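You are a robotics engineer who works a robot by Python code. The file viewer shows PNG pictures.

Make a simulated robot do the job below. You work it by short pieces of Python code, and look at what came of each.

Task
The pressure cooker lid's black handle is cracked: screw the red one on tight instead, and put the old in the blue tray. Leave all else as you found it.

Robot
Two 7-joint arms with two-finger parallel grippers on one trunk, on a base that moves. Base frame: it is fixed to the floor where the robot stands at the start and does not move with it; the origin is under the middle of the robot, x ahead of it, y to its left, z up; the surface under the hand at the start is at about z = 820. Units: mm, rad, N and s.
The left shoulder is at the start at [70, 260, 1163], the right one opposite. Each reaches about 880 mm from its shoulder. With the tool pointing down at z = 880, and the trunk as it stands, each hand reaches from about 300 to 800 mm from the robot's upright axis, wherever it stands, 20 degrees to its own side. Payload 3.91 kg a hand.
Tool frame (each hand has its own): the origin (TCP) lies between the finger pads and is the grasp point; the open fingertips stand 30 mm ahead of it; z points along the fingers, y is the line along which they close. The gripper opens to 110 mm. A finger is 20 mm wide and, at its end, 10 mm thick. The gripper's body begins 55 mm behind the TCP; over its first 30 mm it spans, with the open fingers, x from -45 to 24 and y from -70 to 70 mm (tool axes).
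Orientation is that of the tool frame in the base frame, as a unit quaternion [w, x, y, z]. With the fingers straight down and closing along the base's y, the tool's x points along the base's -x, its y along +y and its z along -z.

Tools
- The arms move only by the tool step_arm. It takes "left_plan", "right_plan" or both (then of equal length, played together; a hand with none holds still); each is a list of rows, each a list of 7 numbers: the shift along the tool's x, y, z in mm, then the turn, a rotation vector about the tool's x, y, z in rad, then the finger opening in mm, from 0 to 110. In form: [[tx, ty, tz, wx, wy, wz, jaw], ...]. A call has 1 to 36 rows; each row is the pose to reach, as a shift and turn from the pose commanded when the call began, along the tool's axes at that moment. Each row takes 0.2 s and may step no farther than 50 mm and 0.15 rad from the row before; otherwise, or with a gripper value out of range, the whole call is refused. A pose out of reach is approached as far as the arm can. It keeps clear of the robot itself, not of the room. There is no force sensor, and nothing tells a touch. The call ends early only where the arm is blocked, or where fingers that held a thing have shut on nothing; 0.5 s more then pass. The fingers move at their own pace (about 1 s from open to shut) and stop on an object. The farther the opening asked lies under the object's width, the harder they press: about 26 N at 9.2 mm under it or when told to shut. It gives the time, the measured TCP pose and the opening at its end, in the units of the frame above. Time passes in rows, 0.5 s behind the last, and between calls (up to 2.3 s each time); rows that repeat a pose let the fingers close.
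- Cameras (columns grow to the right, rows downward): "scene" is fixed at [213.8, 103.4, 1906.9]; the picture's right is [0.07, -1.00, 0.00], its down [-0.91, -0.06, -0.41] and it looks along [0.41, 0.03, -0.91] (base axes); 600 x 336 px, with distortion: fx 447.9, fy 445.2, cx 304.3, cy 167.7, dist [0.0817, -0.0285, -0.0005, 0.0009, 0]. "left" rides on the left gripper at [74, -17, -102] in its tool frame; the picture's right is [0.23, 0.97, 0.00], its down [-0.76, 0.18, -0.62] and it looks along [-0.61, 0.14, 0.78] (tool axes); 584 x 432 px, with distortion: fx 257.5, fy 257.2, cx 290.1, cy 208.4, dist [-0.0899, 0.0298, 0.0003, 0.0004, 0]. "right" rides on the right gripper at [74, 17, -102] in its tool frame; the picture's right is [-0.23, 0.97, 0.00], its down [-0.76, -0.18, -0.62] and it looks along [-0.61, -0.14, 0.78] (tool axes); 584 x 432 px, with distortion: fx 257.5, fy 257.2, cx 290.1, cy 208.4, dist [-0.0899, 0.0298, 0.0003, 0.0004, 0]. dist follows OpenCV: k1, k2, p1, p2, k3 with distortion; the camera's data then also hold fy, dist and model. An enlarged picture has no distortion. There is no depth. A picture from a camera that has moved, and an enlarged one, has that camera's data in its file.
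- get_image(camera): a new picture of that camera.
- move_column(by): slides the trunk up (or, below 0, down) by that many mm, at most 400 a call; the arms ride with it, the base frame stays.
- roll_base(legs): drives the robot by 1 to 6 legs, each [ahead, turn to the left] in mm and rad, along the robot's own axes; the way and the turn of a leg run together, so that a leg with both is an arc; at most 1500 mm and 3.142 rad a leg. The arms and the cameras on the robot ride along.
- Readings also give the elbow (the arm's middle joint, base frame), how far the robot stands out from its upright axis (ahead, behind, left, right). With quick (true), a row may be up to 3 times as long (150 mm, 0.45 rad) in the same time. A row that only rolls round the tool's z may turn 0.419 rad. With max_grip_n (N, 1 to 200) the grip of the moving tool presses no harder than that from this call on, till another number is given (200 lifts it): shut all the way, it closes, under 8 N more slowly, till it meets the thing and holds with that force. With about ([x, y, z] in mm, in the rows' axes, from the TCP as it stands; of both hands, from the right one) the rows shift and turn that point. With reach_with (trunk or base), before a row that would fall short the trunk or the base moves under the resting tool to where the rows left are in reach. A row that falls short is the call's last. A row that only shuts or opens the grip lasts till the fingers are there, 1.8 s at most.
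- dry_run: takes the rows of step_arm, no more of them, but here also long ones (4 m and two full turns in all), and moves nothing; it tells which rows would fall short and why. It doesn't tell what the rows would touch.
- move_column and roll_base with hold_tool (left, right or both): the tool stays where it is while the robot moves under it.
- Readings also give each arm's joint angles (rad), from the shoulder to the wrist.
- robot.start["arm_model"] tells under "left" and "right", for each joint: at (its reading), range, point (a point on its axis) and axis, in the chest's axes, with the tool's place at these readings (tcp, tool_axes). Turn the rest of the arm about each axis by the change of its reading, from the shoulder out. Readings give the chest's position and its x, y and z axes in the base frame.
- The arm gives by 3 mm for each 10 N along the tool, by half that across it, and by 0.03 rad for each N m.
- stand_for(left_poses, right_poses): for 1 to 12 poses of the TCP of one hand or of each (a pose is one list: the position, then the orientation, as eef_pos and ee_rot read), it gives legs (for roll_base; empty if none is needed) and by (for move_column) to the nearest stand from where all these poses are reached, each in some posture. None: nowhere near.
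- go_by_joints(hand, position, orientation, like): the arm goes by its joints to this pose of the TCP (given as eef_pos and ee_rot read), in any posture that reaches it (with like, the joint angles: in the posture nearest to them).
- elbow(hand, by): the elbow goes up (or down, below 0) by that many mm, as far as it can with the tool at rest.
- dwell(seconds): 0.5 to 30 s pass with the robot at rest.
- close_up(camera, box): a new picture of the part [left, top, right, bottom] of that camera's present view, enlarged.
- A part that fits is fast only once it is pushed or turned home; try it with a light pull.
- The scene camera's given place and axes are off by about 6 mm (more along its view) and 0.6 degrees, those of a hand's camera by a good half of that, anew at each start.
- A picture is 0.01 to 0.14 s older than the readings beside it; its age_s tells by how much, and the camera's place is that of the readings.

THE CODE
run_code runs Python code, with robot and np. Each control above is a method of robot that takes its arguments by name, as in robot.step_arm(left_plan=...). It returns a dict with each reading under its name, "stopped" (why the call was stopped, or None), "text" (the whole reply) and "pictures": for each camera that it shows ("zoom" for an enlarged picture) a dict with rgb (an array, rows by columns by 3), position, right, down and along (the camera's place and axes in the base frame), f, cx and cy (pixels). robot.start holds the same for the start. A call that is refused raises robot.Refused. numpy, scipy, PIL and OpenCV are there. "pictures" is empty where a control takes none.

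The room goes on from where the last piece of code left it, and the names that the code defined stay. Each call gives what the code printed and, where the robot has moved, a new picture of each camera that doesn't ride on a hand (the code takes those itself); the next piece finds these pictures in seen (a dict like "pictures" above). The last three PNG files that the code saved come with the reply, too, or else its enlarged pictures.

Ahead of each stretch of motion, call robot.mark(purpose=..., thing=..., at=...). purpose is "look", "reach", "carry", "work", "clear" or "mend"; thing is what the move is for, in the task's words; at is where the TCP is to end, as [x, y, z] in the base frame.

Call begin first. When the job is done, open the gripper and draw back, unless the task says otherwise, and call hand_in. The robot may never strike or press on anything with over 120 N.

Request:
begin()

```text
The code runs in /workdir/runs/start0.
time: 0.0
left_eef_pos: [377.3, 86.4, 1084.8]
left_ee_rot: [0.0, 0.0, 1.0, 0.0]
left_width: 110.1
left_joint angles: [2.08, 0.267, -1.471, 2.185, -1.461, 0.532, -2.74]
left_elbow: [393.2, 331.5, 1347.7]
right_eef_pos: [503.1, -385.0, 1108.2]
right_ee_rot: [-0.001, 0.001, 1.0, 0.0]
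right_width: 110.0
right_joint angles: [2.4, 0.733, -2.22, 1.712, -1.459, 0.571, 2.382]
right_elbow: [283.3, -493.9, 1370.0]
trunk travel left (down, up): [-673.0, 267.0]
robot x, y, heading: [-3.3, -0.9, 0.004]
stands out: [558.0, 284.0, 398.0, 578.0]
chest position: [0.2, 0.4, 1162.6]
chest axes: [[1.0, 0.0, -0.0002], [0.0, 1.0, 0.0001], [0.0002, -0.0001, 1.0]]
at 0 s; pictures: scene
```

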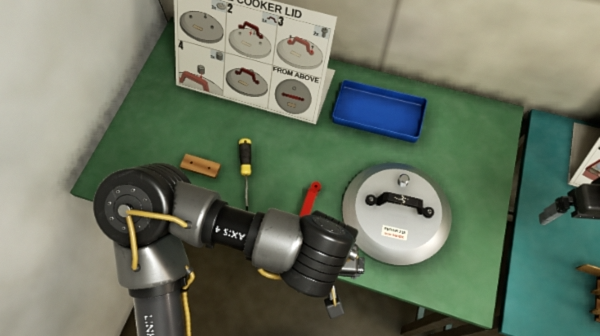

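```python
from PIL import Image
import cv2
def save(p,name): Image.fromarray(p['rgb']).save(name)
print(robot.start.keys())
print(robot.start['arm_model'])
r=robot.close_up(camera='scene',box=[165,0,345,130]); save(r['pictures']['zoom'],'a.png'); print(r['text'])
r=robot.close_up(camera='scene',box=[330,150,470,275]); save(r['pictures']['zoom'],'b.png')
r=robot.close_up(camera='scene',box=[170,125,340,235]); save(r['pictures']['zoom'],'c.png')
```

```text
dict_keys(['stopped', 'text', 'time', 'left_eef_pos', 'left_ee_rot', 'left_width', 'left_joint angles', 'left_elbow', 'right_eef_pos', 'right_ee_rot', 'right_width', 'right_joint angles', 'right_elbow', 'trunk travel left (down, up)', 'robot x, y, heading', 'stands out', 'chest position', 'chest axes', 'pictures', 'arm_model'])
{'left': {'at': [2.07991, 0.26686, -1.47131, 2.18428, -1.45997, 0.53285, -2.73947], 'range': [[-1.15192, 2.96706], [-0.40143, 2.56563], [-2.56563, 2.56563], [0.03491, 2.51327], [-1.46608, 1.46608], [-2.00713, 2.00713], [-3.00197, 3.00197]], 'point': [[69.8, 187.9, 0.1], [69.8, 260.3, 0.1], [165.4, 290.2, 53.4], [394.1, 330.3, 184.7], [340.4, 102.5, 178.3], [376.7, 87.1, 111.6], [376.7, 87.1, 56.6]], 'axis': [[0.0, -1.0, 0.0001], [-0.4875, 0.0001, 0.8731], [-0.8422, -0.2637, -0.4703], [0.508, -0.096, -0.856], [-0.7926, 0.3371, -0.5082], [0.3914, 0.9202, -0.0001], [-0.0002, 0.0002, 1.0]], 'slides': [False, False, False, False, False, False, False], 'tcp': [376.7, 87.0, -78.4], 'tool_axes': [[-1.0, 0.0001, -0.0002], [0.0001, 1.0, -0.0002], [0.0002, -0.0002, -1.0]]}, 'right': {'at': [2.39948, 0.73286, -2.22076, 1.71182, -1.45997, 0.57142, 2.3829], 'range': [[-1.15192, 2.96706], [-0.40143, 2.56563], [-2.56563, 2.56563], [0.03491, 2.51327], [-1.46608, 1.46608], [-2.00713, 2.00713], [-3.00197, 3.00197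]], 'point': [[69.8, -187.6, 0.1], [69.8, -260.0, 0.1], [126.8, -335.9, 62.3], [284.9, -494.8, 207.0], [472.6, -354.9, 202.1], [503.0, -383.8, 136.8], [502.9, -383.8, 81.8]], 'axis': [[0.0, -1.0, 0.0001], [0.7371, -0.0001, -0.6757], [0.5023, -0.6689, 0.548], [-0.3132, 0.45, 0.8363], [0.6106, -0.5791, 0.5403], [0.6883, 0.7254, -0.0002], [-0.0006, 0.0002, -1.0]], 'slides': [False, False, False, False, False, False, False], 'tcp': [502.9, -383.7, -53.2], 'tool_axes': [[-1.0, 0.0004, 0.0006], [0.0004, 1.0, 0.0002], [-0.0006, 0.0002, -1.0]]}}
2.57 times; it has an f, cx and cy of its own
at 0 s; pictures: a.png, b.png, c.png
```

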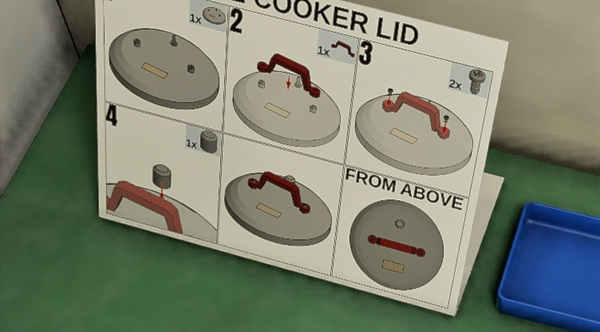

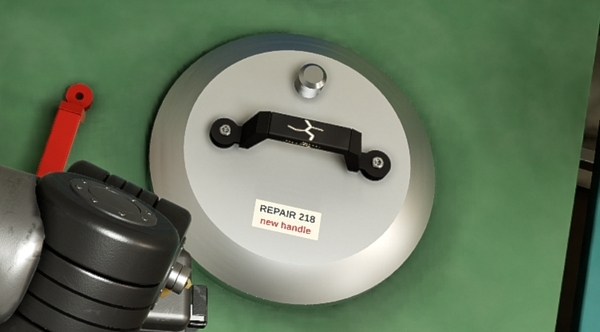

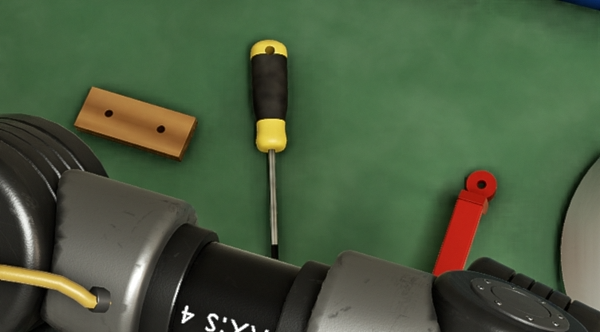

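```python
r=robot.get_image(camera='left'); L0=r['pictures']['left']; save(L0,'a.png'); print({k:v for k,v in L0.items() if k!='rgb'})
r=robot.get_image(camera='right'); R0=r['pictures']['right']; save(R0,'b.png')
r=robot.close_up(camera='scene',box=[355,170,445,230]); Z0=r['pictures']['zoom']; save(Z0,'c.png'); print({k:v for k,v in Z0.items() if k!='rgb'}, Z0['rgb'].shape)
```

```text
{'position': array([ 303.1,   69.7, 1186.8]), 'right': array([-2.283e-01,  9.736e-01,  1.000e-04]), 'down': array([0.7613, 0.1785, 0.6233]), 'along': array([ 0.6068,  0.1424, -0.782 ]), 'f': 257.5, 'cx': 290.1, 'cy': 208.4, 'fy': 257.2, 'dist': array([-0.0899,  0.0298,  0.0003,  0.0004,  0.    ]), 'model': 'radial', 'age_s': 0.026}
{'position': array([ 213.8,  103.4, 1906.9]), 'right': array([ 0.0678, -0.9977,  0.    ]), 'down': array([-0.911 , -0.0619, -0.4077]), 'along': array([ 0.4068,  0.0276, -0.9131]), 'f': 2468.0, 'cx': -223.8, 'cy': -12.7, 'age_s': 0.115} (332, 600, 3)
at 0 s; pictures: a.png, b.png, c.png
```

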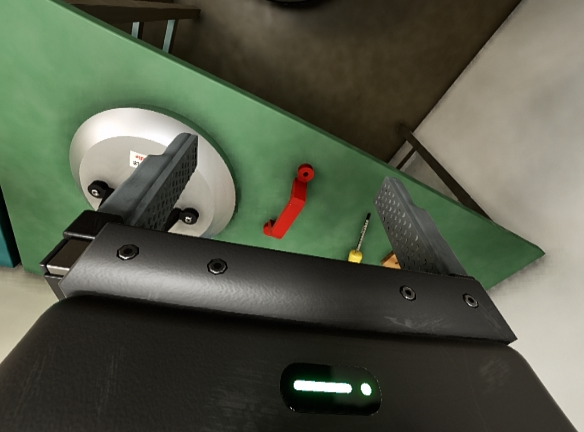

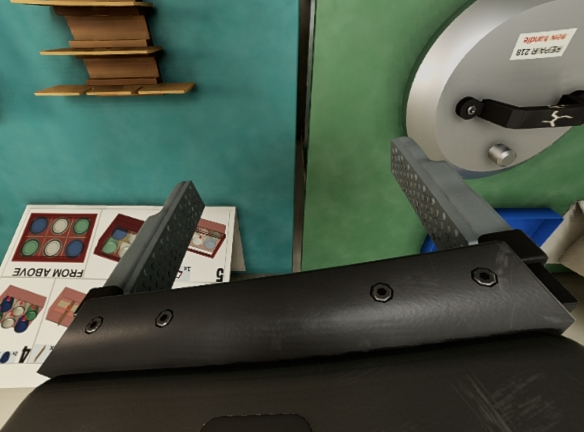

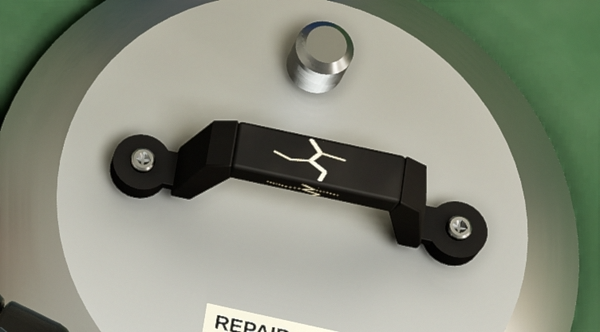

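```python
def zoom(cam,box,name=None):
    r=robot.close_up(camera=cam,box=[int(round(b)) for b in box]); p=r['pictures']['zoom']
    if name: save(p,name)
    return p
A=zoom('scene',[170,0,270,56],'a.png')
B=zoom('scene',[240,5,340,65],'b.png')
C=zoom('scene',[170,40,280,102],'c.png')
```

```text
at 0 s; pictures: a.png, b.png, c.png
```

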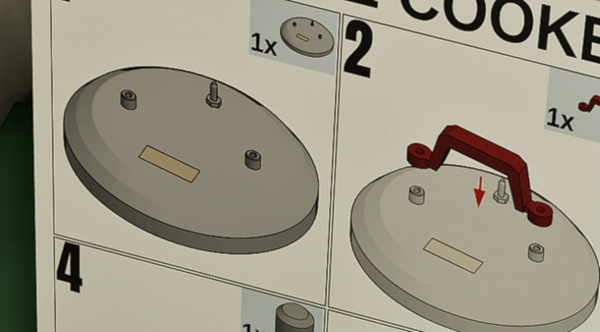

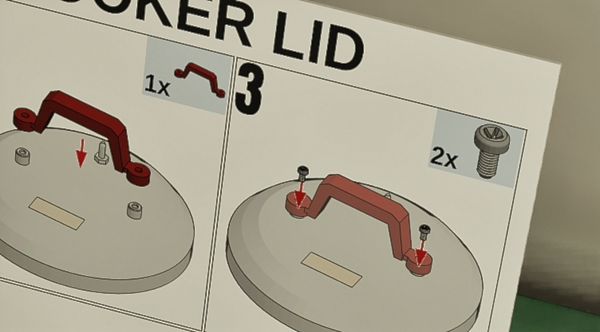

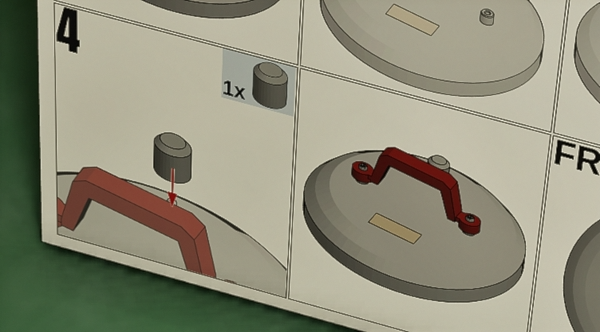

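```python
A=zoom('scene',[172,135,272,191],'a.png')
B=zoom('left',[245,150,405,270],'b.png')
C=zoom('left',[70,160,220,250],'c.png')
for p in (A,B,C): print({k:v for k,v in p.items() if k!='rgb'},p['rgb'].shape)
```

```text
{'position': array([ 213.8,  103.4, 1906.9]), 'right': array([ 0.0678, -0.9977,  0.    ]), 'down': array([-0.911 , -0.0619, -0.4077]), 'along': array([ 0.4068,  0.0276, -0.9131]), 'f': 2643.3, 'cx': 783.1, 'cy': 193.8, 'age_s': 0.115} (332, 600, 3)
{'position': array([ 303.1,   69.7, 1186.8]), 'right': array([-2.283e-01,  9.736e-01,  1.000e-04]), 'down': array([0.7613, 0.1785, 0.6233]), 'along': array([ 0.6068,  0.1424, -0.782 ]), 'f': 915.3, 'cx': 164.1, 'cy': 212.2, 'age_s': 0.026} (436, 584, 3)
{'position': array([ 303.1,   69.7, 1186.8]), 'right': array([-2.283e-01,  9.736e-01,  1.000e-04]), 'down': array([0.7613, 0.1785, 0.6233]), 'along': array([ 0.6068,  0.1424, -0.782 ]), 'f': 924.1, 'cx': 837.2, 'cy': 231.3, 'age_s': 0.026} (436, 584, 3)
at 0 s; pictures: a.png, b.png, c.png
```

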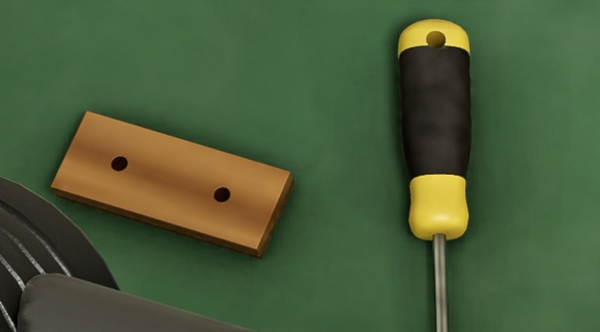

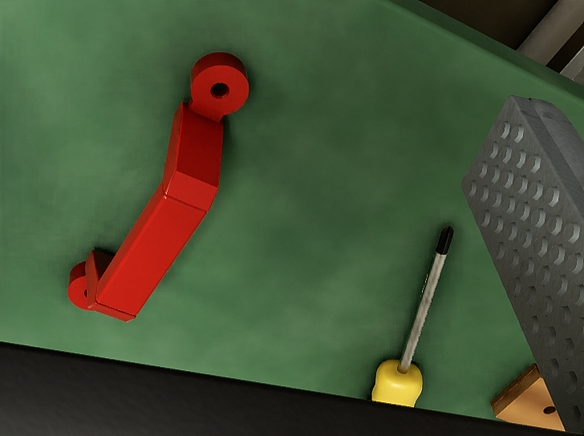

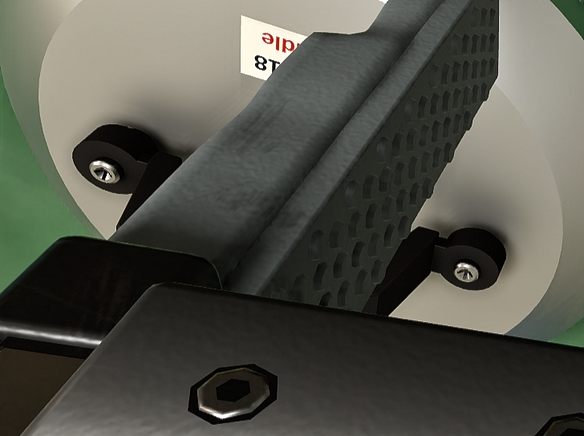

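```python
from scipy.spatial.transform import Rotation as Rot
from scipy.optimize import least_squares
np.set_printoptions(precision=3,suppress=True,linewidth=160)
def ray(p,u,v):
    if 'dist' in p and p.get('dist') is not None:
        K=np.array([[p['f'],0,p['cx']],[0,p.get('fy',p['f']),p['cy']],[0,0,1.]])
        x,y=cv2.undistortPoints(np.array([[[u,v]]],float),K,np.array(p['dist'],float))[0,0]
    else:
        x,y=(u-p['cx'])/p['f'],(v-p['cy'])/p['f']
    d=x*np.array(p['right'])+y*np.array(p['down'])+np.array(p['along'])
    return np.array(p['position'],float),d/np.linalg.norm(d)
def onz(p,u,v,z):
    o,d=ray(p,u,v); return o+d*(z-o[2])/d[2]
def proj(p,X):
    X=np.array(X,float)-p['position']; c=np.array([X@p['right'],X@p['down'],X@p['along']])
    if 'dist' in p and p.get('dist') is not None:
        K=np.array([[p['f'],0,p['cx']],[0,p.get('fy',p['f']),p['cy']],[0,0,1.]])
        return cv2.projectPoints(c[None],np.zeros(3),np.zeros(3),K,np.array(p['dist'],float))[0][0,0]
    return np.array([p['cx']+p['f']*c[0]/c[2],p['cy']+p['f']*c[1]/c[2]])
def tri(rays):
    A=np.zeros((3,3));b=np.zeros(3)
    for o,d in rays:
        M=np.eye(3)-np.outer(d,d);A+=M;b+=M@o
    X=np.linalg.solve(A,b)
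    return X,[round(float(np.linalg.norm(np.cross(X-o,d))),2) for o,d in rays]
S0=robot.start['pictures']['scene']
ZA,ZB,ZC=A,B,C
print('screw L',tri([ray(Z0,142,159),ray(ZC,466,272)]))
print('screw R',tri([ray(Z0,460,227),ray(ZC,104,173)]))
ZR=zoom('right',[440,60,584,175],'a.png')
ZS=zoom('scene',[270,170,370,226],'b.png')
ZT=zoom('scene',[320,70,450,150],'c.png')
```

```text
screw L (array([599.959, -30.324, 880.132]), [2.25, 2.25])
screw R (array([ 577.805, -170.141,  880.782]), [1.31, 1.31])
at 0 s; pictures: a.png, b.png, c.png
```

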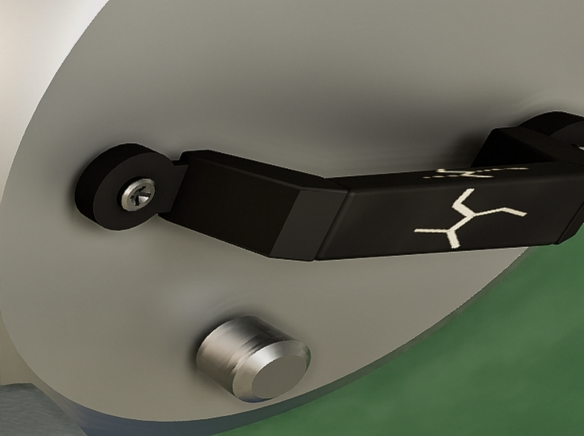

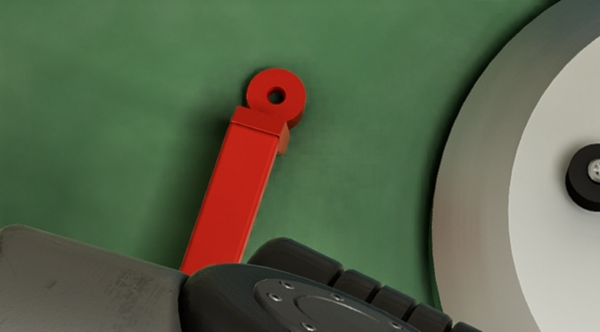

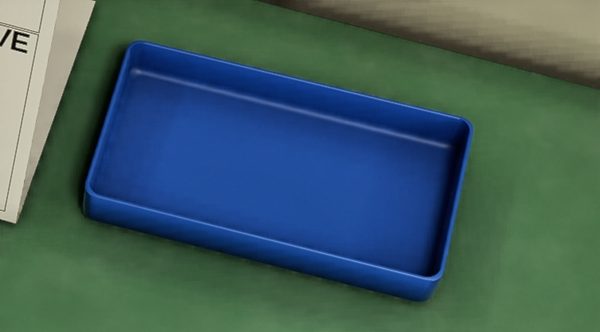

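```python
print('screw R 3 cams',tri([ray(Z0,460,227),ray(ZC,104,173),ray(ZR,140,194)]))
print('screw R L+R',tri([ray(ZC,104,173),ray(ZR,140,194)]))
print('weight top',tri([ray(Z0,324,45),ray(ZR,280,377)]))
print('old handle crack',tri([ray(Z0,320,153),ray(ZR,473,215)]))
print('red far hole',tri([ray(ZS,276,96),ray(ZB,87,293)]))
print('red top corner',tri([ray(ZS,231,122),ray(ZB,135,316)]),tri([ray(ZS,279,136),ray(ZB,96,302)]))
print('driver collar',tri([ray(ZA,439,236),ray(ZB,403,370)]))
print('block hole',tri([ray(ZA,222,194),ray(ZB,549,410)]))
for z in (820,828,835):
    print(z,'tip',onz(ZB,448,226,z),'collar',onz(ZB,403,370,z),onz(ZA,439,236,z),'butt',onz(ZA,434,20,z))
    print('  red near',onz(ZB,219,90,z),'red far',onz(ZB,87,293,z),onz(ZS,276,96,z))
    print('  holes',onz(ZA,119,163,z),onz(ZA,222,194,z))
print('handle width',np.linalg.norm(onz(ZA,399,70,835)-onz(ZA,470,70,835)), np.linalg.norm(onz(ZA,410,190,835)-onz(ZA,466,190,835)))
print('tray',[onz(ZT,u,v,850) for u,v in [(132,41),(474,121),(440,279),(85,190)]])
print('table',[onz(S0,u,v,820) for u,v in [(72,193),(170,20),(523,107),(492,328)]])
print('card',[onz(S0,u,v,820) for u,v in [(176,85),(316,124),(335,70)]])
print('lid',[onz(S0,u,v,830) for u,v in [(343,210),(452,220),(400,265),(395,164)]])
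```

```text
screw R 3 cams (array([ 573.275, -165.418,  889.816]), [3.14, 2.75, 1.94])
screw R L+R (array([ 573.577, -163.369,  888.579]), [1.43, 1.43])
weight top (array([ 648.913, -108.594,  906.702]), [0.84, 0.84])
old handle crack (array([582.353, -98.   , 940.574]), [1.82, 1.82])
red far hole (array([641.658, 104.71 , 832.348]), [2.18, 2.18])
red top corner (array([610.951, 124.063, 875.41 ]), [3.49, 3.49]) (array([606.469, 103.964, 874.809]), [3.73, 3.73])
driver collar (array([657.114, 288.236, 837.623]), [3.79, 3.79])
block hole (array([670.34 , 386.009, 837.795]), [3.62, 3.62])
820 tip [563.025 281.961 820.   ] collar [672.046 302.06  820.   ] [666.982 288.359 820.   ] butt [775.153 303.829 820.   ]
  red near [511.454 144.723 820.   ] red far [652.872 108.12  820.   ] [647.051 102.567 820.   ]
  holes [692.882 437.221 820.   ] [680.801 388.334 820.   ]
828 tip [557.356 277.332 828.   ] collar [663.999 296.992 828.   ] [663.646 286.997 828.   ] butt [771.021 302.353 828.   ]
  red near [506.91  143.087 828.   ] red far [645.243 107.282 828.   ] [643.862 102.574 828.   ]
  holes [689.356 434.764 828.   ] [677.364 386.236 828.   ]
835 tip [552.395 273.281 835.   ] collar [656.958 292.558 835.   ] [660.728 285.806 835.   ] butt [767.406 301.063 835.   ]
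  red near [502.934 141.655 835.   ] red far [638.568 106.549 835.   ] [641.072 102.579 835.   ]
  holes [686.271 432.614 835.   ] [674.356 384.401 835.   ]
handle width 32.20524272862225 24.88609873214178
tray [array([964.449,  42.544, 850.   ]), array([ 915.56 , -188.479,  850.   ]), array([ 793.711, -161.448,  850.   ]), array([844.42 ,  69.683, 850.   ])]
table [array([586.954, 721.711, 820.   ]), array([1167.909,  581.266,  820.   ]), array([ 923.936, -455.83 ,  820.   ]), array([ 330.477, -311.21 ,  820.   ])]
card [array([933.948, 521.582, 820.   ]), array([833.605, 112.914, 820.   ]), array([1018.928,   67.91 ,  820.   ])]
lid [array([582.885,  30.599, 830.   ]), array([ 575.817, -238.862,  830.   ]), array([ 454.112, -108.791,  830.   ]), array([ 720.45 , -101.569,  830.   ])]
at 0 s; pictures: none, as the robot has not moved
```

```python
AM=robot.start['arm_model']
ST=dict(robot.start)
def q2R(q): return Rot.from_quat([q[1],q[2],q[3],q[0]]).as_matrix()
def R2q(R):
    x,y,z,w=Rot.from_matrix(R).as_quat(); return [float(w),float(x),float(y),float(z)]
def rv(v): return Rot.from_rotvec(v).as_matrix()
def unit(v): v=np.array(v,float); return v/np.linalg.norm(v)
def fk(h,q,pts=False):
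    m=AM[h];R=np.eye(3);t=np.zeros(3);P=[];AX=[]
    for i in range(7):
        a=unit(m['axis'][i]);p=np.array(m['point'][i]);P.append(R@p+t);AX.append(R@a)
        Ri=cv2.Rodrigues(a*(q[i]-m['at'][i]))[0]
        t=t+R@(p-Ri@p);R=R@Ri
    out=(R@np.array(m['tcp'])+t,R@np.array(m['tool_axes']).T)
    return out+(np.array(P),np.array(AX)) if pts else out
def ik(h,p,R,q0,chest=None,w=0.02):
    if chest is None: chest=(np.array(ST['chest position']),np.array(ST['chest axes']).T)
    pc=chest[1].T@(np.array(p)-chest[0]);Rc=chest[1].T@R
    lo,hi=np.array(AM[h]['range']).T
    q0=np.clip(q0,lo+1e-3,hi-1e-3)
    def f(q):
        a,b=fk(h,q);return np.r_[(a-pc)/100,Rot.from_matrix(b@Rc.T).as_rotvec()*2,w*(q-q0)]
    s=least_squares(f,q0,bounds=(lo,hi),max_nfev=60)
    return s.x,np.linalg.norm(s.fun[:3])*100,np.linalg.norm(s.fun[3:6])/2
def frame(z,x):
    z=unit(z);x=np.array(x,float);x=unit(x-z*(x@z));return np.c_[x,np.cross(z,x),z]
def down(xdir): return frame([0,0,-1],[xdir[0],xdir[1],0])
for z in (0,150,300): print('base front',onz(L0,292,6,z))
print('legs',onz(L0,405,128,0),onz(L0,198,12,0))
hd=unit([0.16,0.987,0])
def pose(p,R): return [float(a) for a in p]+R2q(R)
LP=[pose([680,291,852],down([-1,-0.13])),pose([686,433,872],down(-hd)),pose([600,-30,915],down(-hd)),pose([575,-166,915],down(-hd)),pose([872,-50,895],down([-0.21,-0.98])),pose([572,123,890],down([-0.966,0.26]))]
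RP=[pose([600,-30,1075],down([-1,0])),pose([575,-166,1075],down([-1,0]))]
print(robot.stand_for(left_poses=LP,right_poses=RP)['text'])
for h in ('left','right'):
    p,R,P,AX=fk(h,np.zeros(7),True); print(h,p,R,P,AX,sep='\n')
```

```text
base front [280.792  71.597   0.   ]
base front [283.611  71.357 150.   ]
base front [286.431  71.117 300.   ]
legs [615.192 711.053   0.   ] [ 375.902 -271.868    0.   ]
legs: None
by: None
left
[  69.908  259.969 -877.869]
[[-1. -0.  0.]
 [-0.  1. -0.]
 [-0. -0. -1.]]
[[  69.8    187.9      0.1  ]
 [  69.806  260.3      0.089]
 [  69.754  260.261 -113.376]
 [ 100.819  260.272 -378.303]
 [  69.915  260.152 -610.385]
 [  69.873  260.091 -687.869]
 [  69.901  260.073 -742.869]]
[[ 0. -1.  0.]
 [ 1.  0.  0.]
 [-0.  0.  1.]
 [ 0. -1.  0.]
 [ 1.  0.  0.]
 [ 0. -1.  0.]
 [-0.  0.  1.]]
right
[  70.059 -259.954 -878.073]
[[-1. -0.  0.]
 [-0.  1. -0.]
 [-0. -0. -1.]]
[[  69.8   -187.6      0.1  ]
 [  69.795 -260.       0.113]
 [  69.818 -259.992 -113.372]
 [ 100.863 -259.994 -378.36 ]
 [  69.943 -260.081 -610.462]
 [  69.934 -260.066 -688.073]
 [  69.976 -260.016 -743.073]]
[[ 0. -1.  0.]
 [-1. -0. -0.]
 [ 0. -0. -1.]
 [ 0. -1.  0.]
 [-1. -0. -0.]
 [ 0. -1.  0.]
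 [ 0. -0. -1.]]
at 0 s; pictures: scene
```

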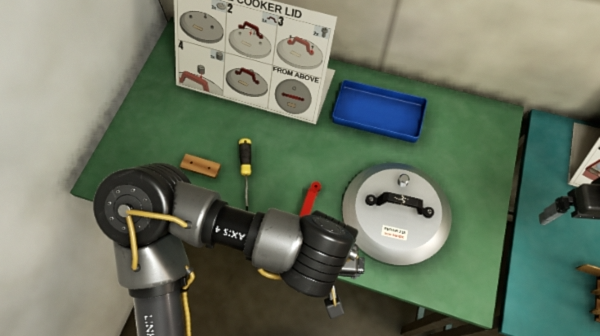

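```python
for i,p in enumerate(LP): print(i,robot.stand_for(left_poses=[p])['text'].replace('\n',' '))
print('noTray',robot.stand_for(left_poses=LP[:4]+LP[5:],right_poses=RP)['text'].replace('\n',' '))
print('R',robot.stand_for(right_poses=RP)['text'].replace('\n',' '))
print('R tray',robot.stand_for(right_poses=[pose([872,-70,895],down([0.21,0.98]))])['text'].replace('\n',' '))
def chest_at(x,y,th,dz=0): return (np.array([x,y,1162.6+dz]),rv([0,0,th]))
for st in [(0,0,0,0),(0,0,0,-80),(150,0,0,0),(130,20,-0.24,0),(160,20,-0.24,0),(160,20,-0.24,-60),(200,0,0,0)]:
    print(st)
    for h,PP in (('left',LP),('right',RP)):
        for p in PP:
            q,e,a=ik(h,p[:3],q2R(p[3:]),np.array(AM[h]['at']),chest_at(*st)); print('  ',h,np.round(p[:3]),q,round(e,1),round(a,3))
```

```text
0 legs: [[75.0, 0.0]] by: 0.0
1 legs: [[150.0, 0.0]] by: 0.0
2 legs: [[75.0, 0.0]] by: 0.0
3 legs: [[0.0, -0.785], [106.1, 0.0], [0.0, 0.785]] by: 0.0
4 legs: [[0.0, 0.197], [382.4, 0.0], [0.0, -0.459]] by: 0.0
5 legs: [] by: 0.0
noTray legs: [[0.0, 0.464], [167.7, 0.0], [0.0, -0.726]] by: 0.0
R legs: [[75.0, 0.0]] by: 0.0
R tray legs: [[0.0, 0.244], [309.2, 0.0], [0.0, -0.244]] by: 0.0
(0, 0, 0, 0)
   left [680. 291. 852.] [ 1.896  0.25  -2.566  1.389 -0.686  0.273 -3.002] 44.3 0.431
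   left [686. 433. 872.] [ 1.67   0.321 -2.566  0.56  -1.012  0.836 -2.86 ] 0.2 0.001
   left [600. -30. 915.] [ 1.743 -0.261 -1.988  0.832 -1.333  0.432 -2.192] 0.1 0.0
   left [ 575. -166.  915.] [ 1.732 -0.401 -1.908  0.84  -1.203  0.348 -1.989] 23.8 0.156
   left [872. -50. 895.] [ 1.572 -0.331 -2.566  0.27  -0.552  0.705 -2.079] 99.9 0.483
   left [572. 123. 890.] [ 2.101 -0.059 -2.566  1.735 -0.569  0.274 -3.002] 32.2 0.294
   right [ 600.  -30. 1075.] [ 2.112 -0.14  -2.126  1.031 -1.318  0.777  2.689] 0.0 0.0
   right [ 575. -166. 1075.] [ 2.156  0.253 -2.048  1.452 -1.333  0.597  2.704] 0.0 0.0
(0, 0, 0, -80)
   left [680. 291. 852.] [ 2.053  0.269 -2.566  1.454 -0.708  0.368 -3.002] 45.0 0.423
   left [686. 433. 872.] [ 1.79   0.304 -2.566  0.533 -1.2    0.891 -3.002] 1.3 0.009
   left [600. -30. 915.] [ 1.904 -0.282 -2.027  0.822 -1.386  0.605 -2.216] 0.1 0.0
   left [ 575. -166.  915.] [ 1.956 -0.401 -2.037  0.925 -1.087  0.612 -1.85 ] 23.7 0.159
   left [872. -50. 895.] [ 1.691 -0.331 -2.566  0.293 -0.58   0.796 -2.059] 94.6 0.488
   left [572. 123. 890.] [ 2.274 -0.036 -2.566  1.758 -0.516  0.436 -3.002] 31.8 0.28
   right [ 600.  -30. 1075.] [ 2.285 -0.252 -2.4    0.915 -1.219  1.143  2.637] 0.1 0.0
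   right [ 575. -166. 1075.] [ 2.292  0.176 -2.108  1.289 -1.439  0.781  2.538] 0.0 0.0
(150, 0, 0, 0)
   left [680. 291. 852.] [ 2.012  0.356 -2.566  1.9   -0.764  0.068 -3.002] 24.7 0.227
   left [686. 433. 872.] [ 1.703  0.89  -1.897  1.541 -1.35   0.089 -2.655] 0.0 0.0
   left [600. -30. 915.] [ 1.71  -0.068 -1.694  1.661 -1.426  0.127 -1.572] 0.0 0.0
   left [ 575. -166.  915.] [ 1.673 -0.401 -1.638  1.263 -1.46   0.118 -1.632] 5.6 0.037
   left [872. -50. 895.] [ 1.666 -0.401 -2.566  0.442 -0.796  0.864 -2.083] 29.3 0.181
   left [572. 123. 890.] [ 2.203 -0.054 -2.566  2.163 -0.46   0.089 -3.002] 6.2 0.059
   right [ 600.  -30. 1075.] [ 2.1    0.052 -1.723  1.614 -1.466  0.61   3.002] 18.9 0.141
   right [ 575. -166. 1075.] [ 2.124  0.462 -1.709  2.005 -1.466  0.573  3.002] 18.5 0.128
(130, 20, -0.24, 0)
   left [680. 291. 852.] [ 2.042  0.681 -2.566  2.039 -0.908 -0.035 -3.002] 22.2 0.197
   left [686. 433. 872.] [ 1.722  1.234 -1.872  1.713 -1.407  0.027 -2.588] 0.0 0.0
   left [600. -30. 915.] [ 1.7    0.175 -1.69   1.826 -1.446  0.099 -1.413] 0.0 0.0
   left [ 575. -166.  915.] [ 1.706 -0.198 -1.708  1.387 -1.434  0.16  -1.476] 0.0 0.0
   left [872. -50. 895.] [ 1.659 -0.202 -2.566  0.432 -0.949  0.892 -2.168] 14.5 0.096
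   left [572. 123. 890.] [ 2.142  0.283 -2.519  2.282 -0.666  0.003 -3.002] 1.1 0.01
   right [ 600.  -30. 1075.] [ 2.164 -0.166 -1.808  1.466 -1.291  0.617  2.981] 0.0 0.0
   right [ 575. -166. 1075.] [ 2.194  0.184 -1.866  1.804 -1.256  0.555  2.948] 0.0 0.0
(160, 20, -0.24, 0)
   left [680. 291. 852.] [ 2.054  0.719 -2.566  2.129 -0.917 -0.072 -3.002] 17.7 0.157
   left [686. 433. 872.] [ 1.719  1.3   -1.855  1.843 -1.425  0.001 -2.525] 0.0 0.0
   left [600. -30. 915.] [ 1.701  0.159 -1.678  1.932 -1.445  0.09  -1.291] 0.0 0.0
   left [ 575. -166.  915.] [ 1.704 -0.208 -1.686  1.488 -1.439  0.142 -1.364] 0.0 0.0
   left [872. -50. 895.] [ 1.675 -0.224 -2.566  0.472 -1.011  0.914 -2.174] 4.7 0.032
   left [572. 123. 890.] [ 1.664  0.536 -1.73   2.384 -1.436 -0.026 -2.895] 0.0 0.0
   right [ 600.  -30. 1075.] [ 2.076 -0.131 -1.624  1.545 -1.466  0.517  3.002] 2.8 0.021
   right [ 575. -166. 1075.] [ 2.072  0.239 -1.628  1.905 -1.466  0.485  3.002] 1.0 0.008
(160, 20, -0.24, -60)
   left [680. 291. 852.] [ 2.226  0.744 -2.566  2.182 -0.968  0.054 -3.002] 16.9 0.142
   left [686. 433. 872.] [ 2.119  1.272 -2.16   1.883 -1.466  0.128 -2.49 ] 0.0 0.0
   left [600. -30. 915.] [ 1.827  0.168 -1.625  1.948 -1.466  0.231 -1.277] 0.0 0.0
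   left [ 575. -166.  915.] [ 1.833 -0.201 -1.641  1.5   -1.466  0.265 -1.356] 0.0 0.0
   left [872. -50. 895.] [ 1.789 -0.219 -2.566  0.523 -1.061  0.977 -2.192] 5.1 0.036
   left [572. 123. 890.] [ 1.801  0.551 -1.642  2.427 -1.455  0.166 -2.857] 0.0 0.0
   right [ 600.  -30. 1075.] [ 2.285 -0.132 -1.732  1.514 -1.344  0.721  3.002] 0.0 0.0
   right [ 575. -166. 1075.] [ 2.323  0.218 -1.809  1.848 -1.295  0.686  2.968] 0.0 0.0
(200, 0, 0, 0)
   left [680. 291. 852.] [ 2.033  0.407 -2.566  2.057 -0.773 -0.005 -3.002] 18.0 0.165
   left [686. 433. 872.] [ 1.697  1.007 -1.859  1.77  -1.38   0.03  -2.546] 0.0 0.0
   left [600. -30. 915.] [ 1.709 -0.078 -1.668  1.852 -1.429  0.103 -1.371] 0.0 0.0
   left [ 575. -166.  915.] [ 1.673 -0.401 -1.615  1.454 -1.458  0.099 -1.441] 6.0 0.04
   left [872. -50. 895.] [ 1.739 -0.401 -2.566  0.618 -0.788  0.881 -1.989] 12.6 0.084
   left [572. 123. 890.] [ 1.671  0.304 -1.729  2.303 -1.412 -0.014 -2.984] 0.0 0.0
   right [ 600.  -30. 1075.] [ 2.126  0.043 -1.704  1.694 -1.466  0.692  3.002] 34.4 0.251
   right [ 575. -166. 1075.] [ 2.131  0.501 -1.661  2.11  -1.466  0.65   3.002] 35.3 0.229
at 0 s; pictures: scene
```

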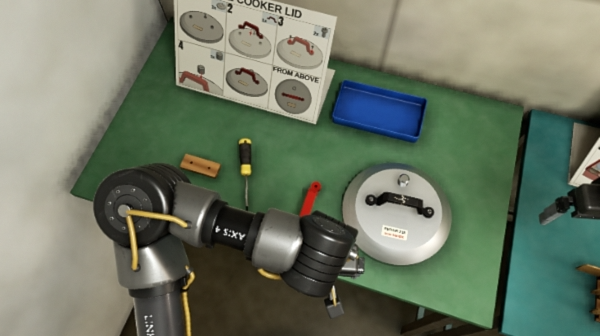

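```python
A=zoom('left',[80,0,340,130]); 
def bright(p,name,g=0.5): Image.fromarray((255*(p['rgb']/255.)**g).astype(np.uint8)).save(name)
bright(A,'a.png')
B=zoom('scene',[340,250,520,336]); bright(B,'b.png')
C=zoom('right',[445,88,500,130],'c.png')
```

```text
at 0 s; pictures: a.png, b.png, c.png
```

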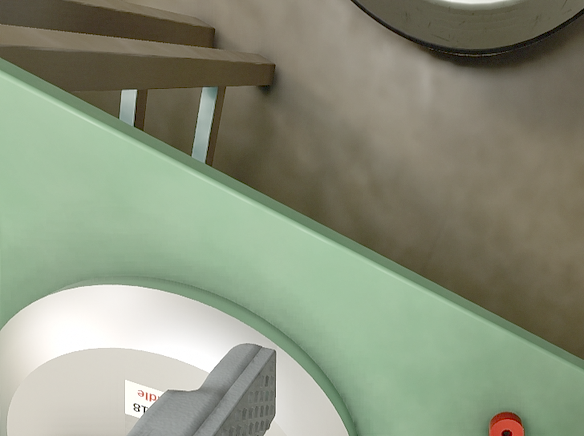

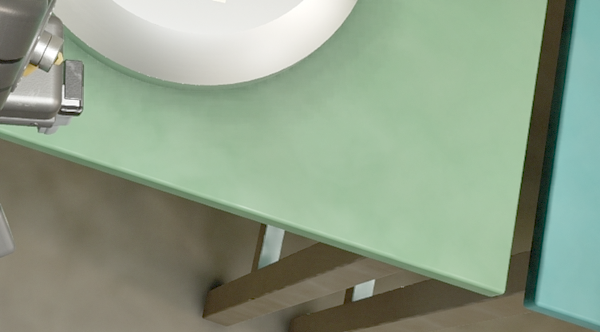

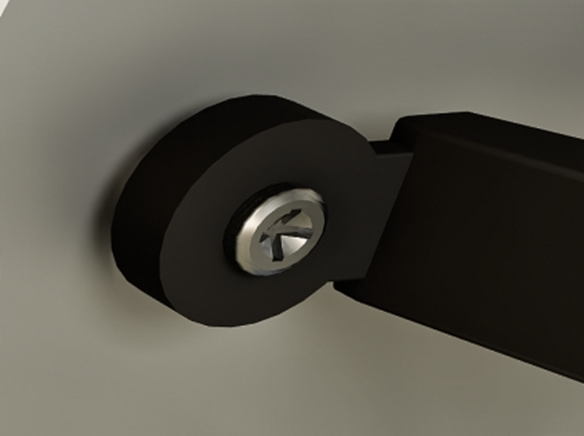

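```python
ZRS=C
print(onz(A,275,63,0),onz(A,275,85,0),onz(B,202,318,0),onz(B,208,292,0))
ch=chest_at(155,0,-0.26)
def chain(h,q,poses,ch,n=6):
    p0,R0=fk(h,q);p0=ch[0]+ch[1]@p0;R0=ch[1]@R0
    for p,R in poses:
        w=Rot.from_matrix(R@R0.T).as_rotvec();em=0
        for s in np.linspace(0,1,n+1)[1:]:
            q,e,a=ik(h,p0+(np.array(p)-p0)*s,rv(w*s)@R0,q,ch);em=max(em,e)
        print('  ',h,np.round(p),q,round(em,1),round(e,1),round(a,3),'elbow',np.round(ch[0]+ch[1]@fk(h,q,True)[2][3]))
        p0,R0=np.array(p,float),R
    return q
def yaw(deg): a=np.radians(deg); return down([np.cos(a),np.sin(a)])
def horiz(deg,pitch=0):
    a=np.radians(deg);b=np.radians(pitch);return frame([np.cos(a)*np.cos(b),np.sin(a)*np.cos(b),-np.sin(b)],[0,0,1])
q=chain('left',np.array(AM['left']['at']),[([600,150,1030],yaw(-90)),([680,291,960],yaw(7)),([680,291,852],yaw(7)),([680,291,950],yaw(7))],ch)
for d in (-50,-70,-90):
    print(d); chain('left',q,[([640,20,1050],horiz(d)),([590,130,1010],horiz(d))],ch)
for p in ([640,20,1130],[640,20,1200],[600,-30,1150],[600,-30,1230],[600,-30,1070],[575,-166,1070]):
    chain('right',np.array(AM['right']['at']),[(p,yaw(-110))],ch)
chain('left',q,[([600,-30,915],yaw(-99)),([575,-166,915],yaw(-99)),([686,433,872],yaw(-60)),([862,-35,895],yaw(-102)),([572,123,890],yaw(-15))],ch)
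```

```text
[ 363.552 -262.613    0.   ] [ 393.775 -262.461    0.   ] [ 365.376 -265.765    0.   ] [ 394.881 -273.372    0.   ]
   left [ 600  150 1030] [ 2.062  0.743 -1.682  2.369 -1.466  0.411 -1.254] 0.0 0.0 0.0 elbow [ 606.  391. 1301.]
   left [680 291 960] [ 2.033  1.068 -1.982  2.072 -1.466  0.19  -0.22 ] 0.0 0.0 0.0 elbow [ 556.  492. 1244.]
   left [680 291 852] [ 1.784  1.055 -2.06   2.009 -1.253 -0.031 -0.265] 0.0 0.0 0.0 elbow [ 572.  485. 1193.]
   left [680 291 950] [ 2.011  1.069 -1.99   2.071 -1.447  0.168 -0.22 ] 0.0 0.0 0.0 elbow [ 557.  492. 1239.]
-50
   left [ 640   20 1050] [ 0.422  0.806 -0.724  2.513  0.019 -0.722 -2.284] 28.8 11.0 0.036 elbow [486. 449. 920.]
   left [ 590  130 1010] [-0.356  0.975 -0.114  2.513  0.001 -0.151 -2.322] 22.8 22.1 0.102 elbow [325. 546. 950.]
-70
   left [ 640   20 1050] [ 1.642  1.02  -2.312  2.421  0.656 -0.267 -2.054] 5.4 0.0 0.0 elbow [ 580.  477. 1157.]
   left [ 590  130 1010] [ 1.596  1.423 -2.451  2.483  0.549  0.091 -2.211] 0.0 0.0 0.0 elbow [ 458.  573. 1141.]
-90
   left [ 640   20 1050] [ 1.427  1.11  -1.838  2.212  0.216  0.232 -1.864] 0.0 0.0 0.0 elbow [ 559.  499. 1127.]
   left [ 590  130 1010] [ 1.333  1.431 -1.934  2.284  0.221  0.498 -2.035] 0.0 0.0 0.0 elbow [ 459.  572. 1133.]
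   right [ 640   20 1130] [ 2.407 -0.401 -2.052  1.213 -0.968  0.987  1.839] 3.0 3.0 0.022 elbow [ 429. -163. 1404.]
   right [ 640   20 1200] [ 2.604 -0.401 -2.264  1.198 -0.5    1.235  2.108] 5.2 5.2 0.039 elbow [ 383. -154. 1444.]
   right [ 600  -30 1150] [ 2.429 -0.227 -1.91   1.444 -1.104  0.893  1.832] 0.0 0.0 0.0 elbow [ 421. -222. 1430.]
   right [ 600  -30 1230] [ 2.608 -0.289 -2.038  1.257 -1.107  1.176  1.679] 0.0 0.0 0.0 elbow [ 376. -189. 1461.]
   right [ 600  -30 1070] [ 2.269 -0.219 -1.902  1.563 -1.064  0.682  1.935] 0.0 0.0 0.0 elbow [ 459. -235. 1388.]
   right [ 575 -166 1070] [ 2.259  0.132 -1.918  1.891 -1.112  0.57   1.861] 0.0 0.0 0.0 elbow [ 440. -367. 1395.]
   left [600 -30 915] [ 1.837  0.211 -1.875  2.016 -1.238  0.132 -1.251] 0.0 0.0 0.0 elbow [ 655.  188. 1253.]
   left [ 575 -166  915] [ 1.822 -0.146 -1.85   1.63  -1.241  0.23  -1.259] 0.0 0.0 0.0 elbow [ 616.   59. 1247.]
   left [686 433 872] [ 1.934  1.335 -2.127  1.806 -1.356  0.034 -1.906] 0.0 0.0 0.0 elbow [ 491.  554. 1188.]
   left [862 -35 895] [ 1.734 -0.084 -2.443  0.675 -1.058  0.773 -2.195] 0.1 0.1 0.0 elbow [ 638.   87. 1200.]
   left [572 123 890] [ 1.876  0.565 -2.054  2.412 -1.17  -0.054  0.201] 0.0 0.0 0.0 elbow [ 648.  324. 1249.]
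at 0 s; pictures: none, as the robot has not moved
```

```python
print('wood model tip',tri([ray(R0,196,86),ray(S0,576,268)]))
print('card2',tri([ray(R0,237,207),ray(S0,568,183)]))
def zat(cam,X,half=None,name=None,mag=6):
    p=robot.get_image(camera=cam)['pictures'][cam];H,W=p['rgb'].shape[:2]
    u,v=proj(p,X);w=W/mag/2;h=H/mag/2
    u=min(max(u,w),W-w);v=min(max(v,h),H-h)
    z=zoom(cam,[u-w,v-h,u+w,v+h],name);z['cam']=cam;return z
lab=onz(S0,394,233,862);print(lab)
P_S_lab=zat('scene',lab,name='a.png');P_R0_lab=zat('right',lab,name='b.png');P_L0_tip=zat('left',[590,280,830],name='c.png')
print(robot.start['right_ee_rot'],robot.start['right_eef_pos'])
```

```text
wood model tip (array([ 481.007, -517.308,  822.764]), [0.02, 0.02])
card2 (array([ 694.083, -530.038,  835.159]), [0.53, 0.53])
[522.49  -90.168 862.   ]
[-0.001, 0.001, 1.0, 0.0] [503.1, -385.0, 1108.2]
at 0 s; pictures: a.png, b.png, c.png
```

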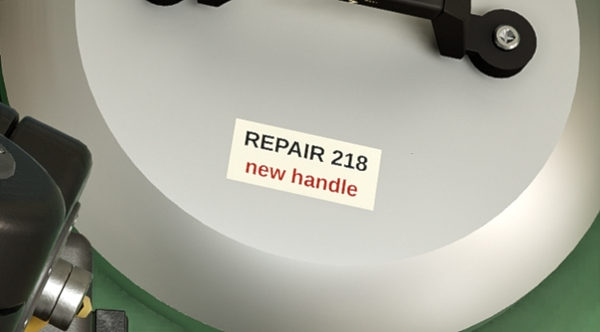

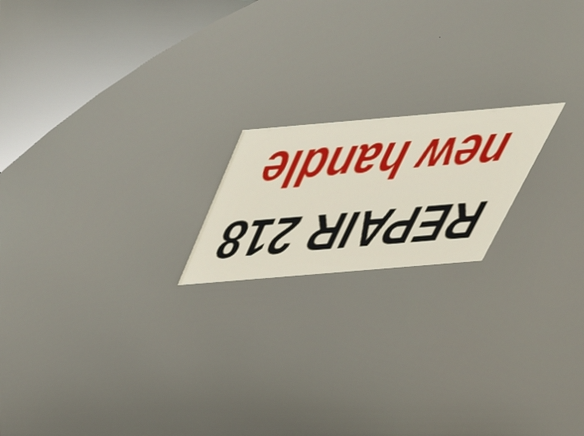

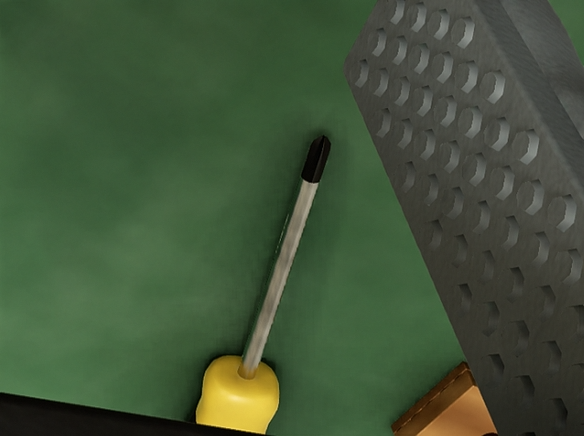

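```python
def upd(r):
    for k,v in r.items():
        if k not in('pictures','text'): ST[k]=v
    return r
robot.mark(purpose='reach',thing='screwdriver',at=[680,291,852])
r=upd(robot.roll_base(legs=[[100,0],[55,-0.26]]));print(r['text'])
L1=robot.get_image(camera='left')['pictures']['left'];save(L1,'a.png')
R1=robot.get_image(camera='right')['pictures']['right'];save(R1,'b.png')
```

```text
time: 2.5
left_eef_pos: [540.6, -21.0, 1084.9]
left_ee_rot: [-0.001, 0.13, 0.992, 0.002]
left_width: 110.1
left_joint angles: [2.079, 0.267, -1.471, 2.183, -1.461, 0.532, -2.74]
left_elbow: [621.4, 210.7, 1345.1]
right_eef_pos: [542.5, -507.9, 1109.4]
right_ee_rot: [-0.001, 0.13, 0.991, 0.001]
right_width: 110.0
right_joint angles: [2.398, 0.733, -2.22, 1.71, -1.461, 0.572, 2.382]
right_elbow: [303.5, -558.3, 1371.0]
trunk travel left (down, up): [-673.0, 267.0]
robot x, y, heading: [155.7, -2.9, -0.258]
stands out: [558.0, 284.0, 397.0, 579.0]
chest position: [155.0, -8.6, 1162.0]
chest axes: [[0.9662, -0.2577, -0.0006], [0.2577, 0.9662, 0.001], [0.0003, -0.0011, 1.0]]
at 2 s; pictures: scene, a.png, b.png
```

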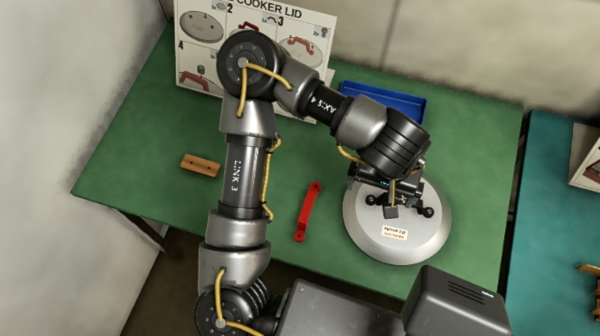

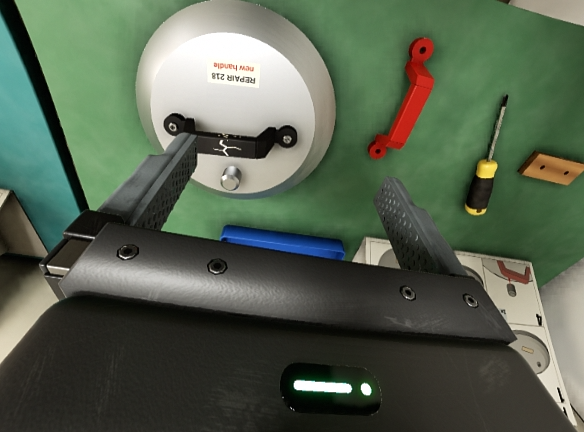

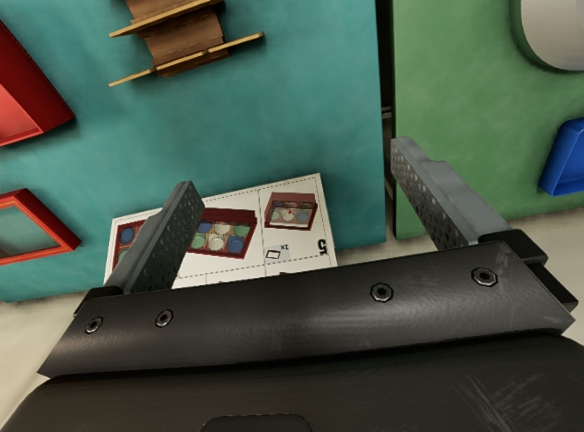

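```python
L1a=zat('left',[600,-30,885],name='a.png');L1b=zat('left',[575,-166,885],name='b.png');L1c=zat('left',lab,name='c.png')
```

```text
at 2 s; pictures: a.png, b.png, c.png
```

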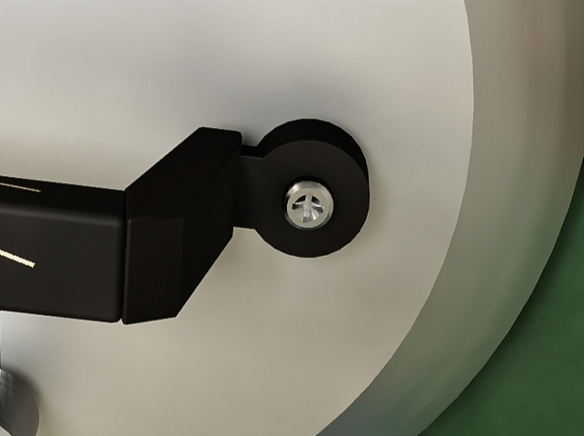

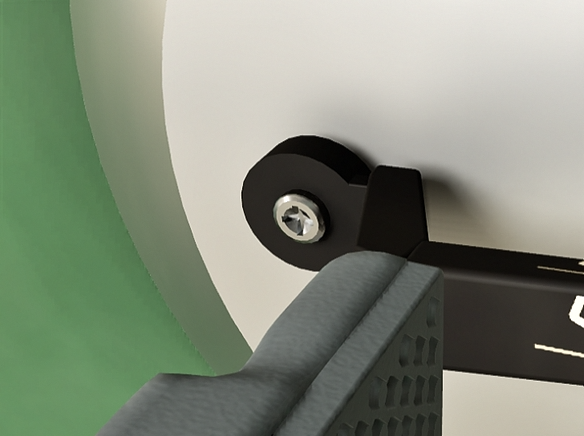

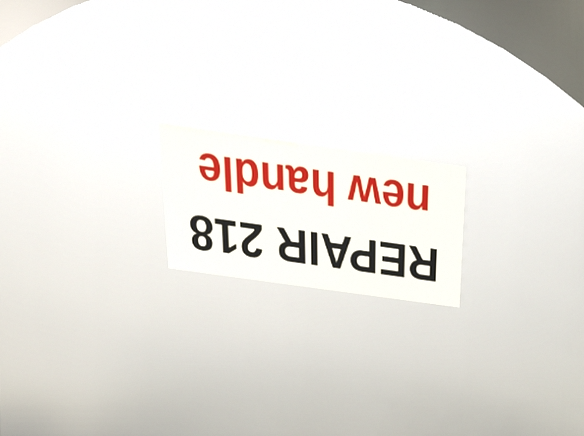

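```python
L1d=zat('left',[660,290,832],name='a.png',mag=3);L1e=zat('left',[680,408,838],name='b.png');L1f=zat('left',[565,123,840],name='c.png',mag=3)
```

```text
at 2 s; pictures: a.png, b.png, c.png
```

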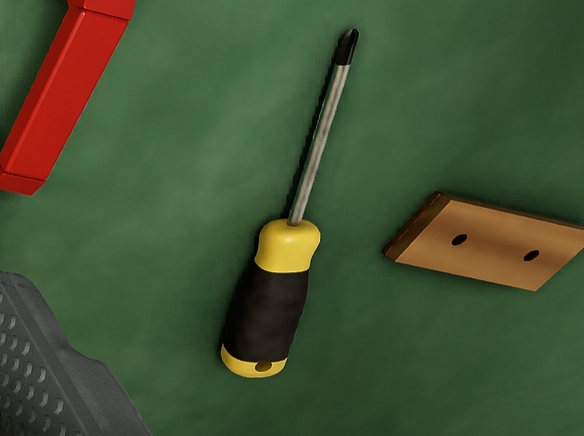

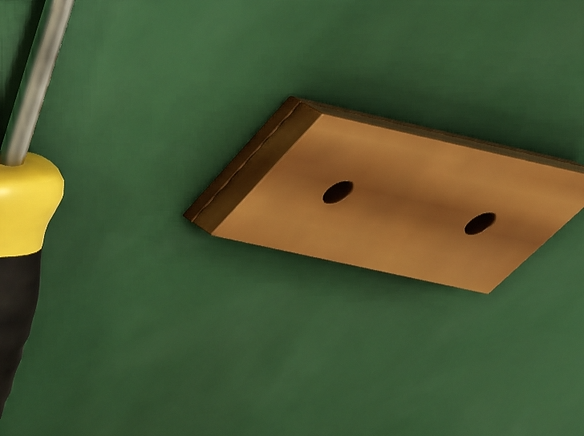

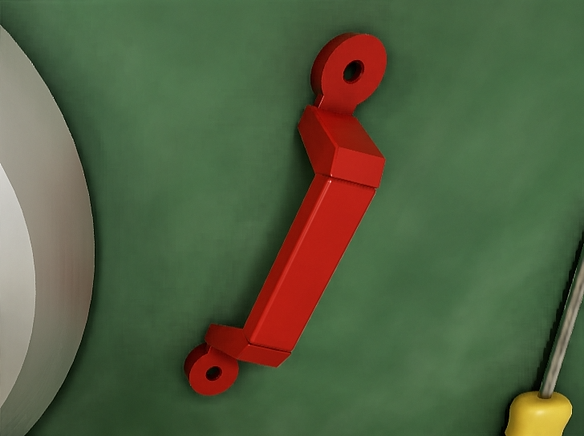

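```python
S1f=zat('scene',[572,123,840],name='a.png',mag=4.5)
Lf1=zoom('left',[130,115,230,190],'b.png');Lf2=zoom('left',[345,160,445,235],'c.png')
```

```text
at 2 s; pictures: a.png, b.png, c.png
```

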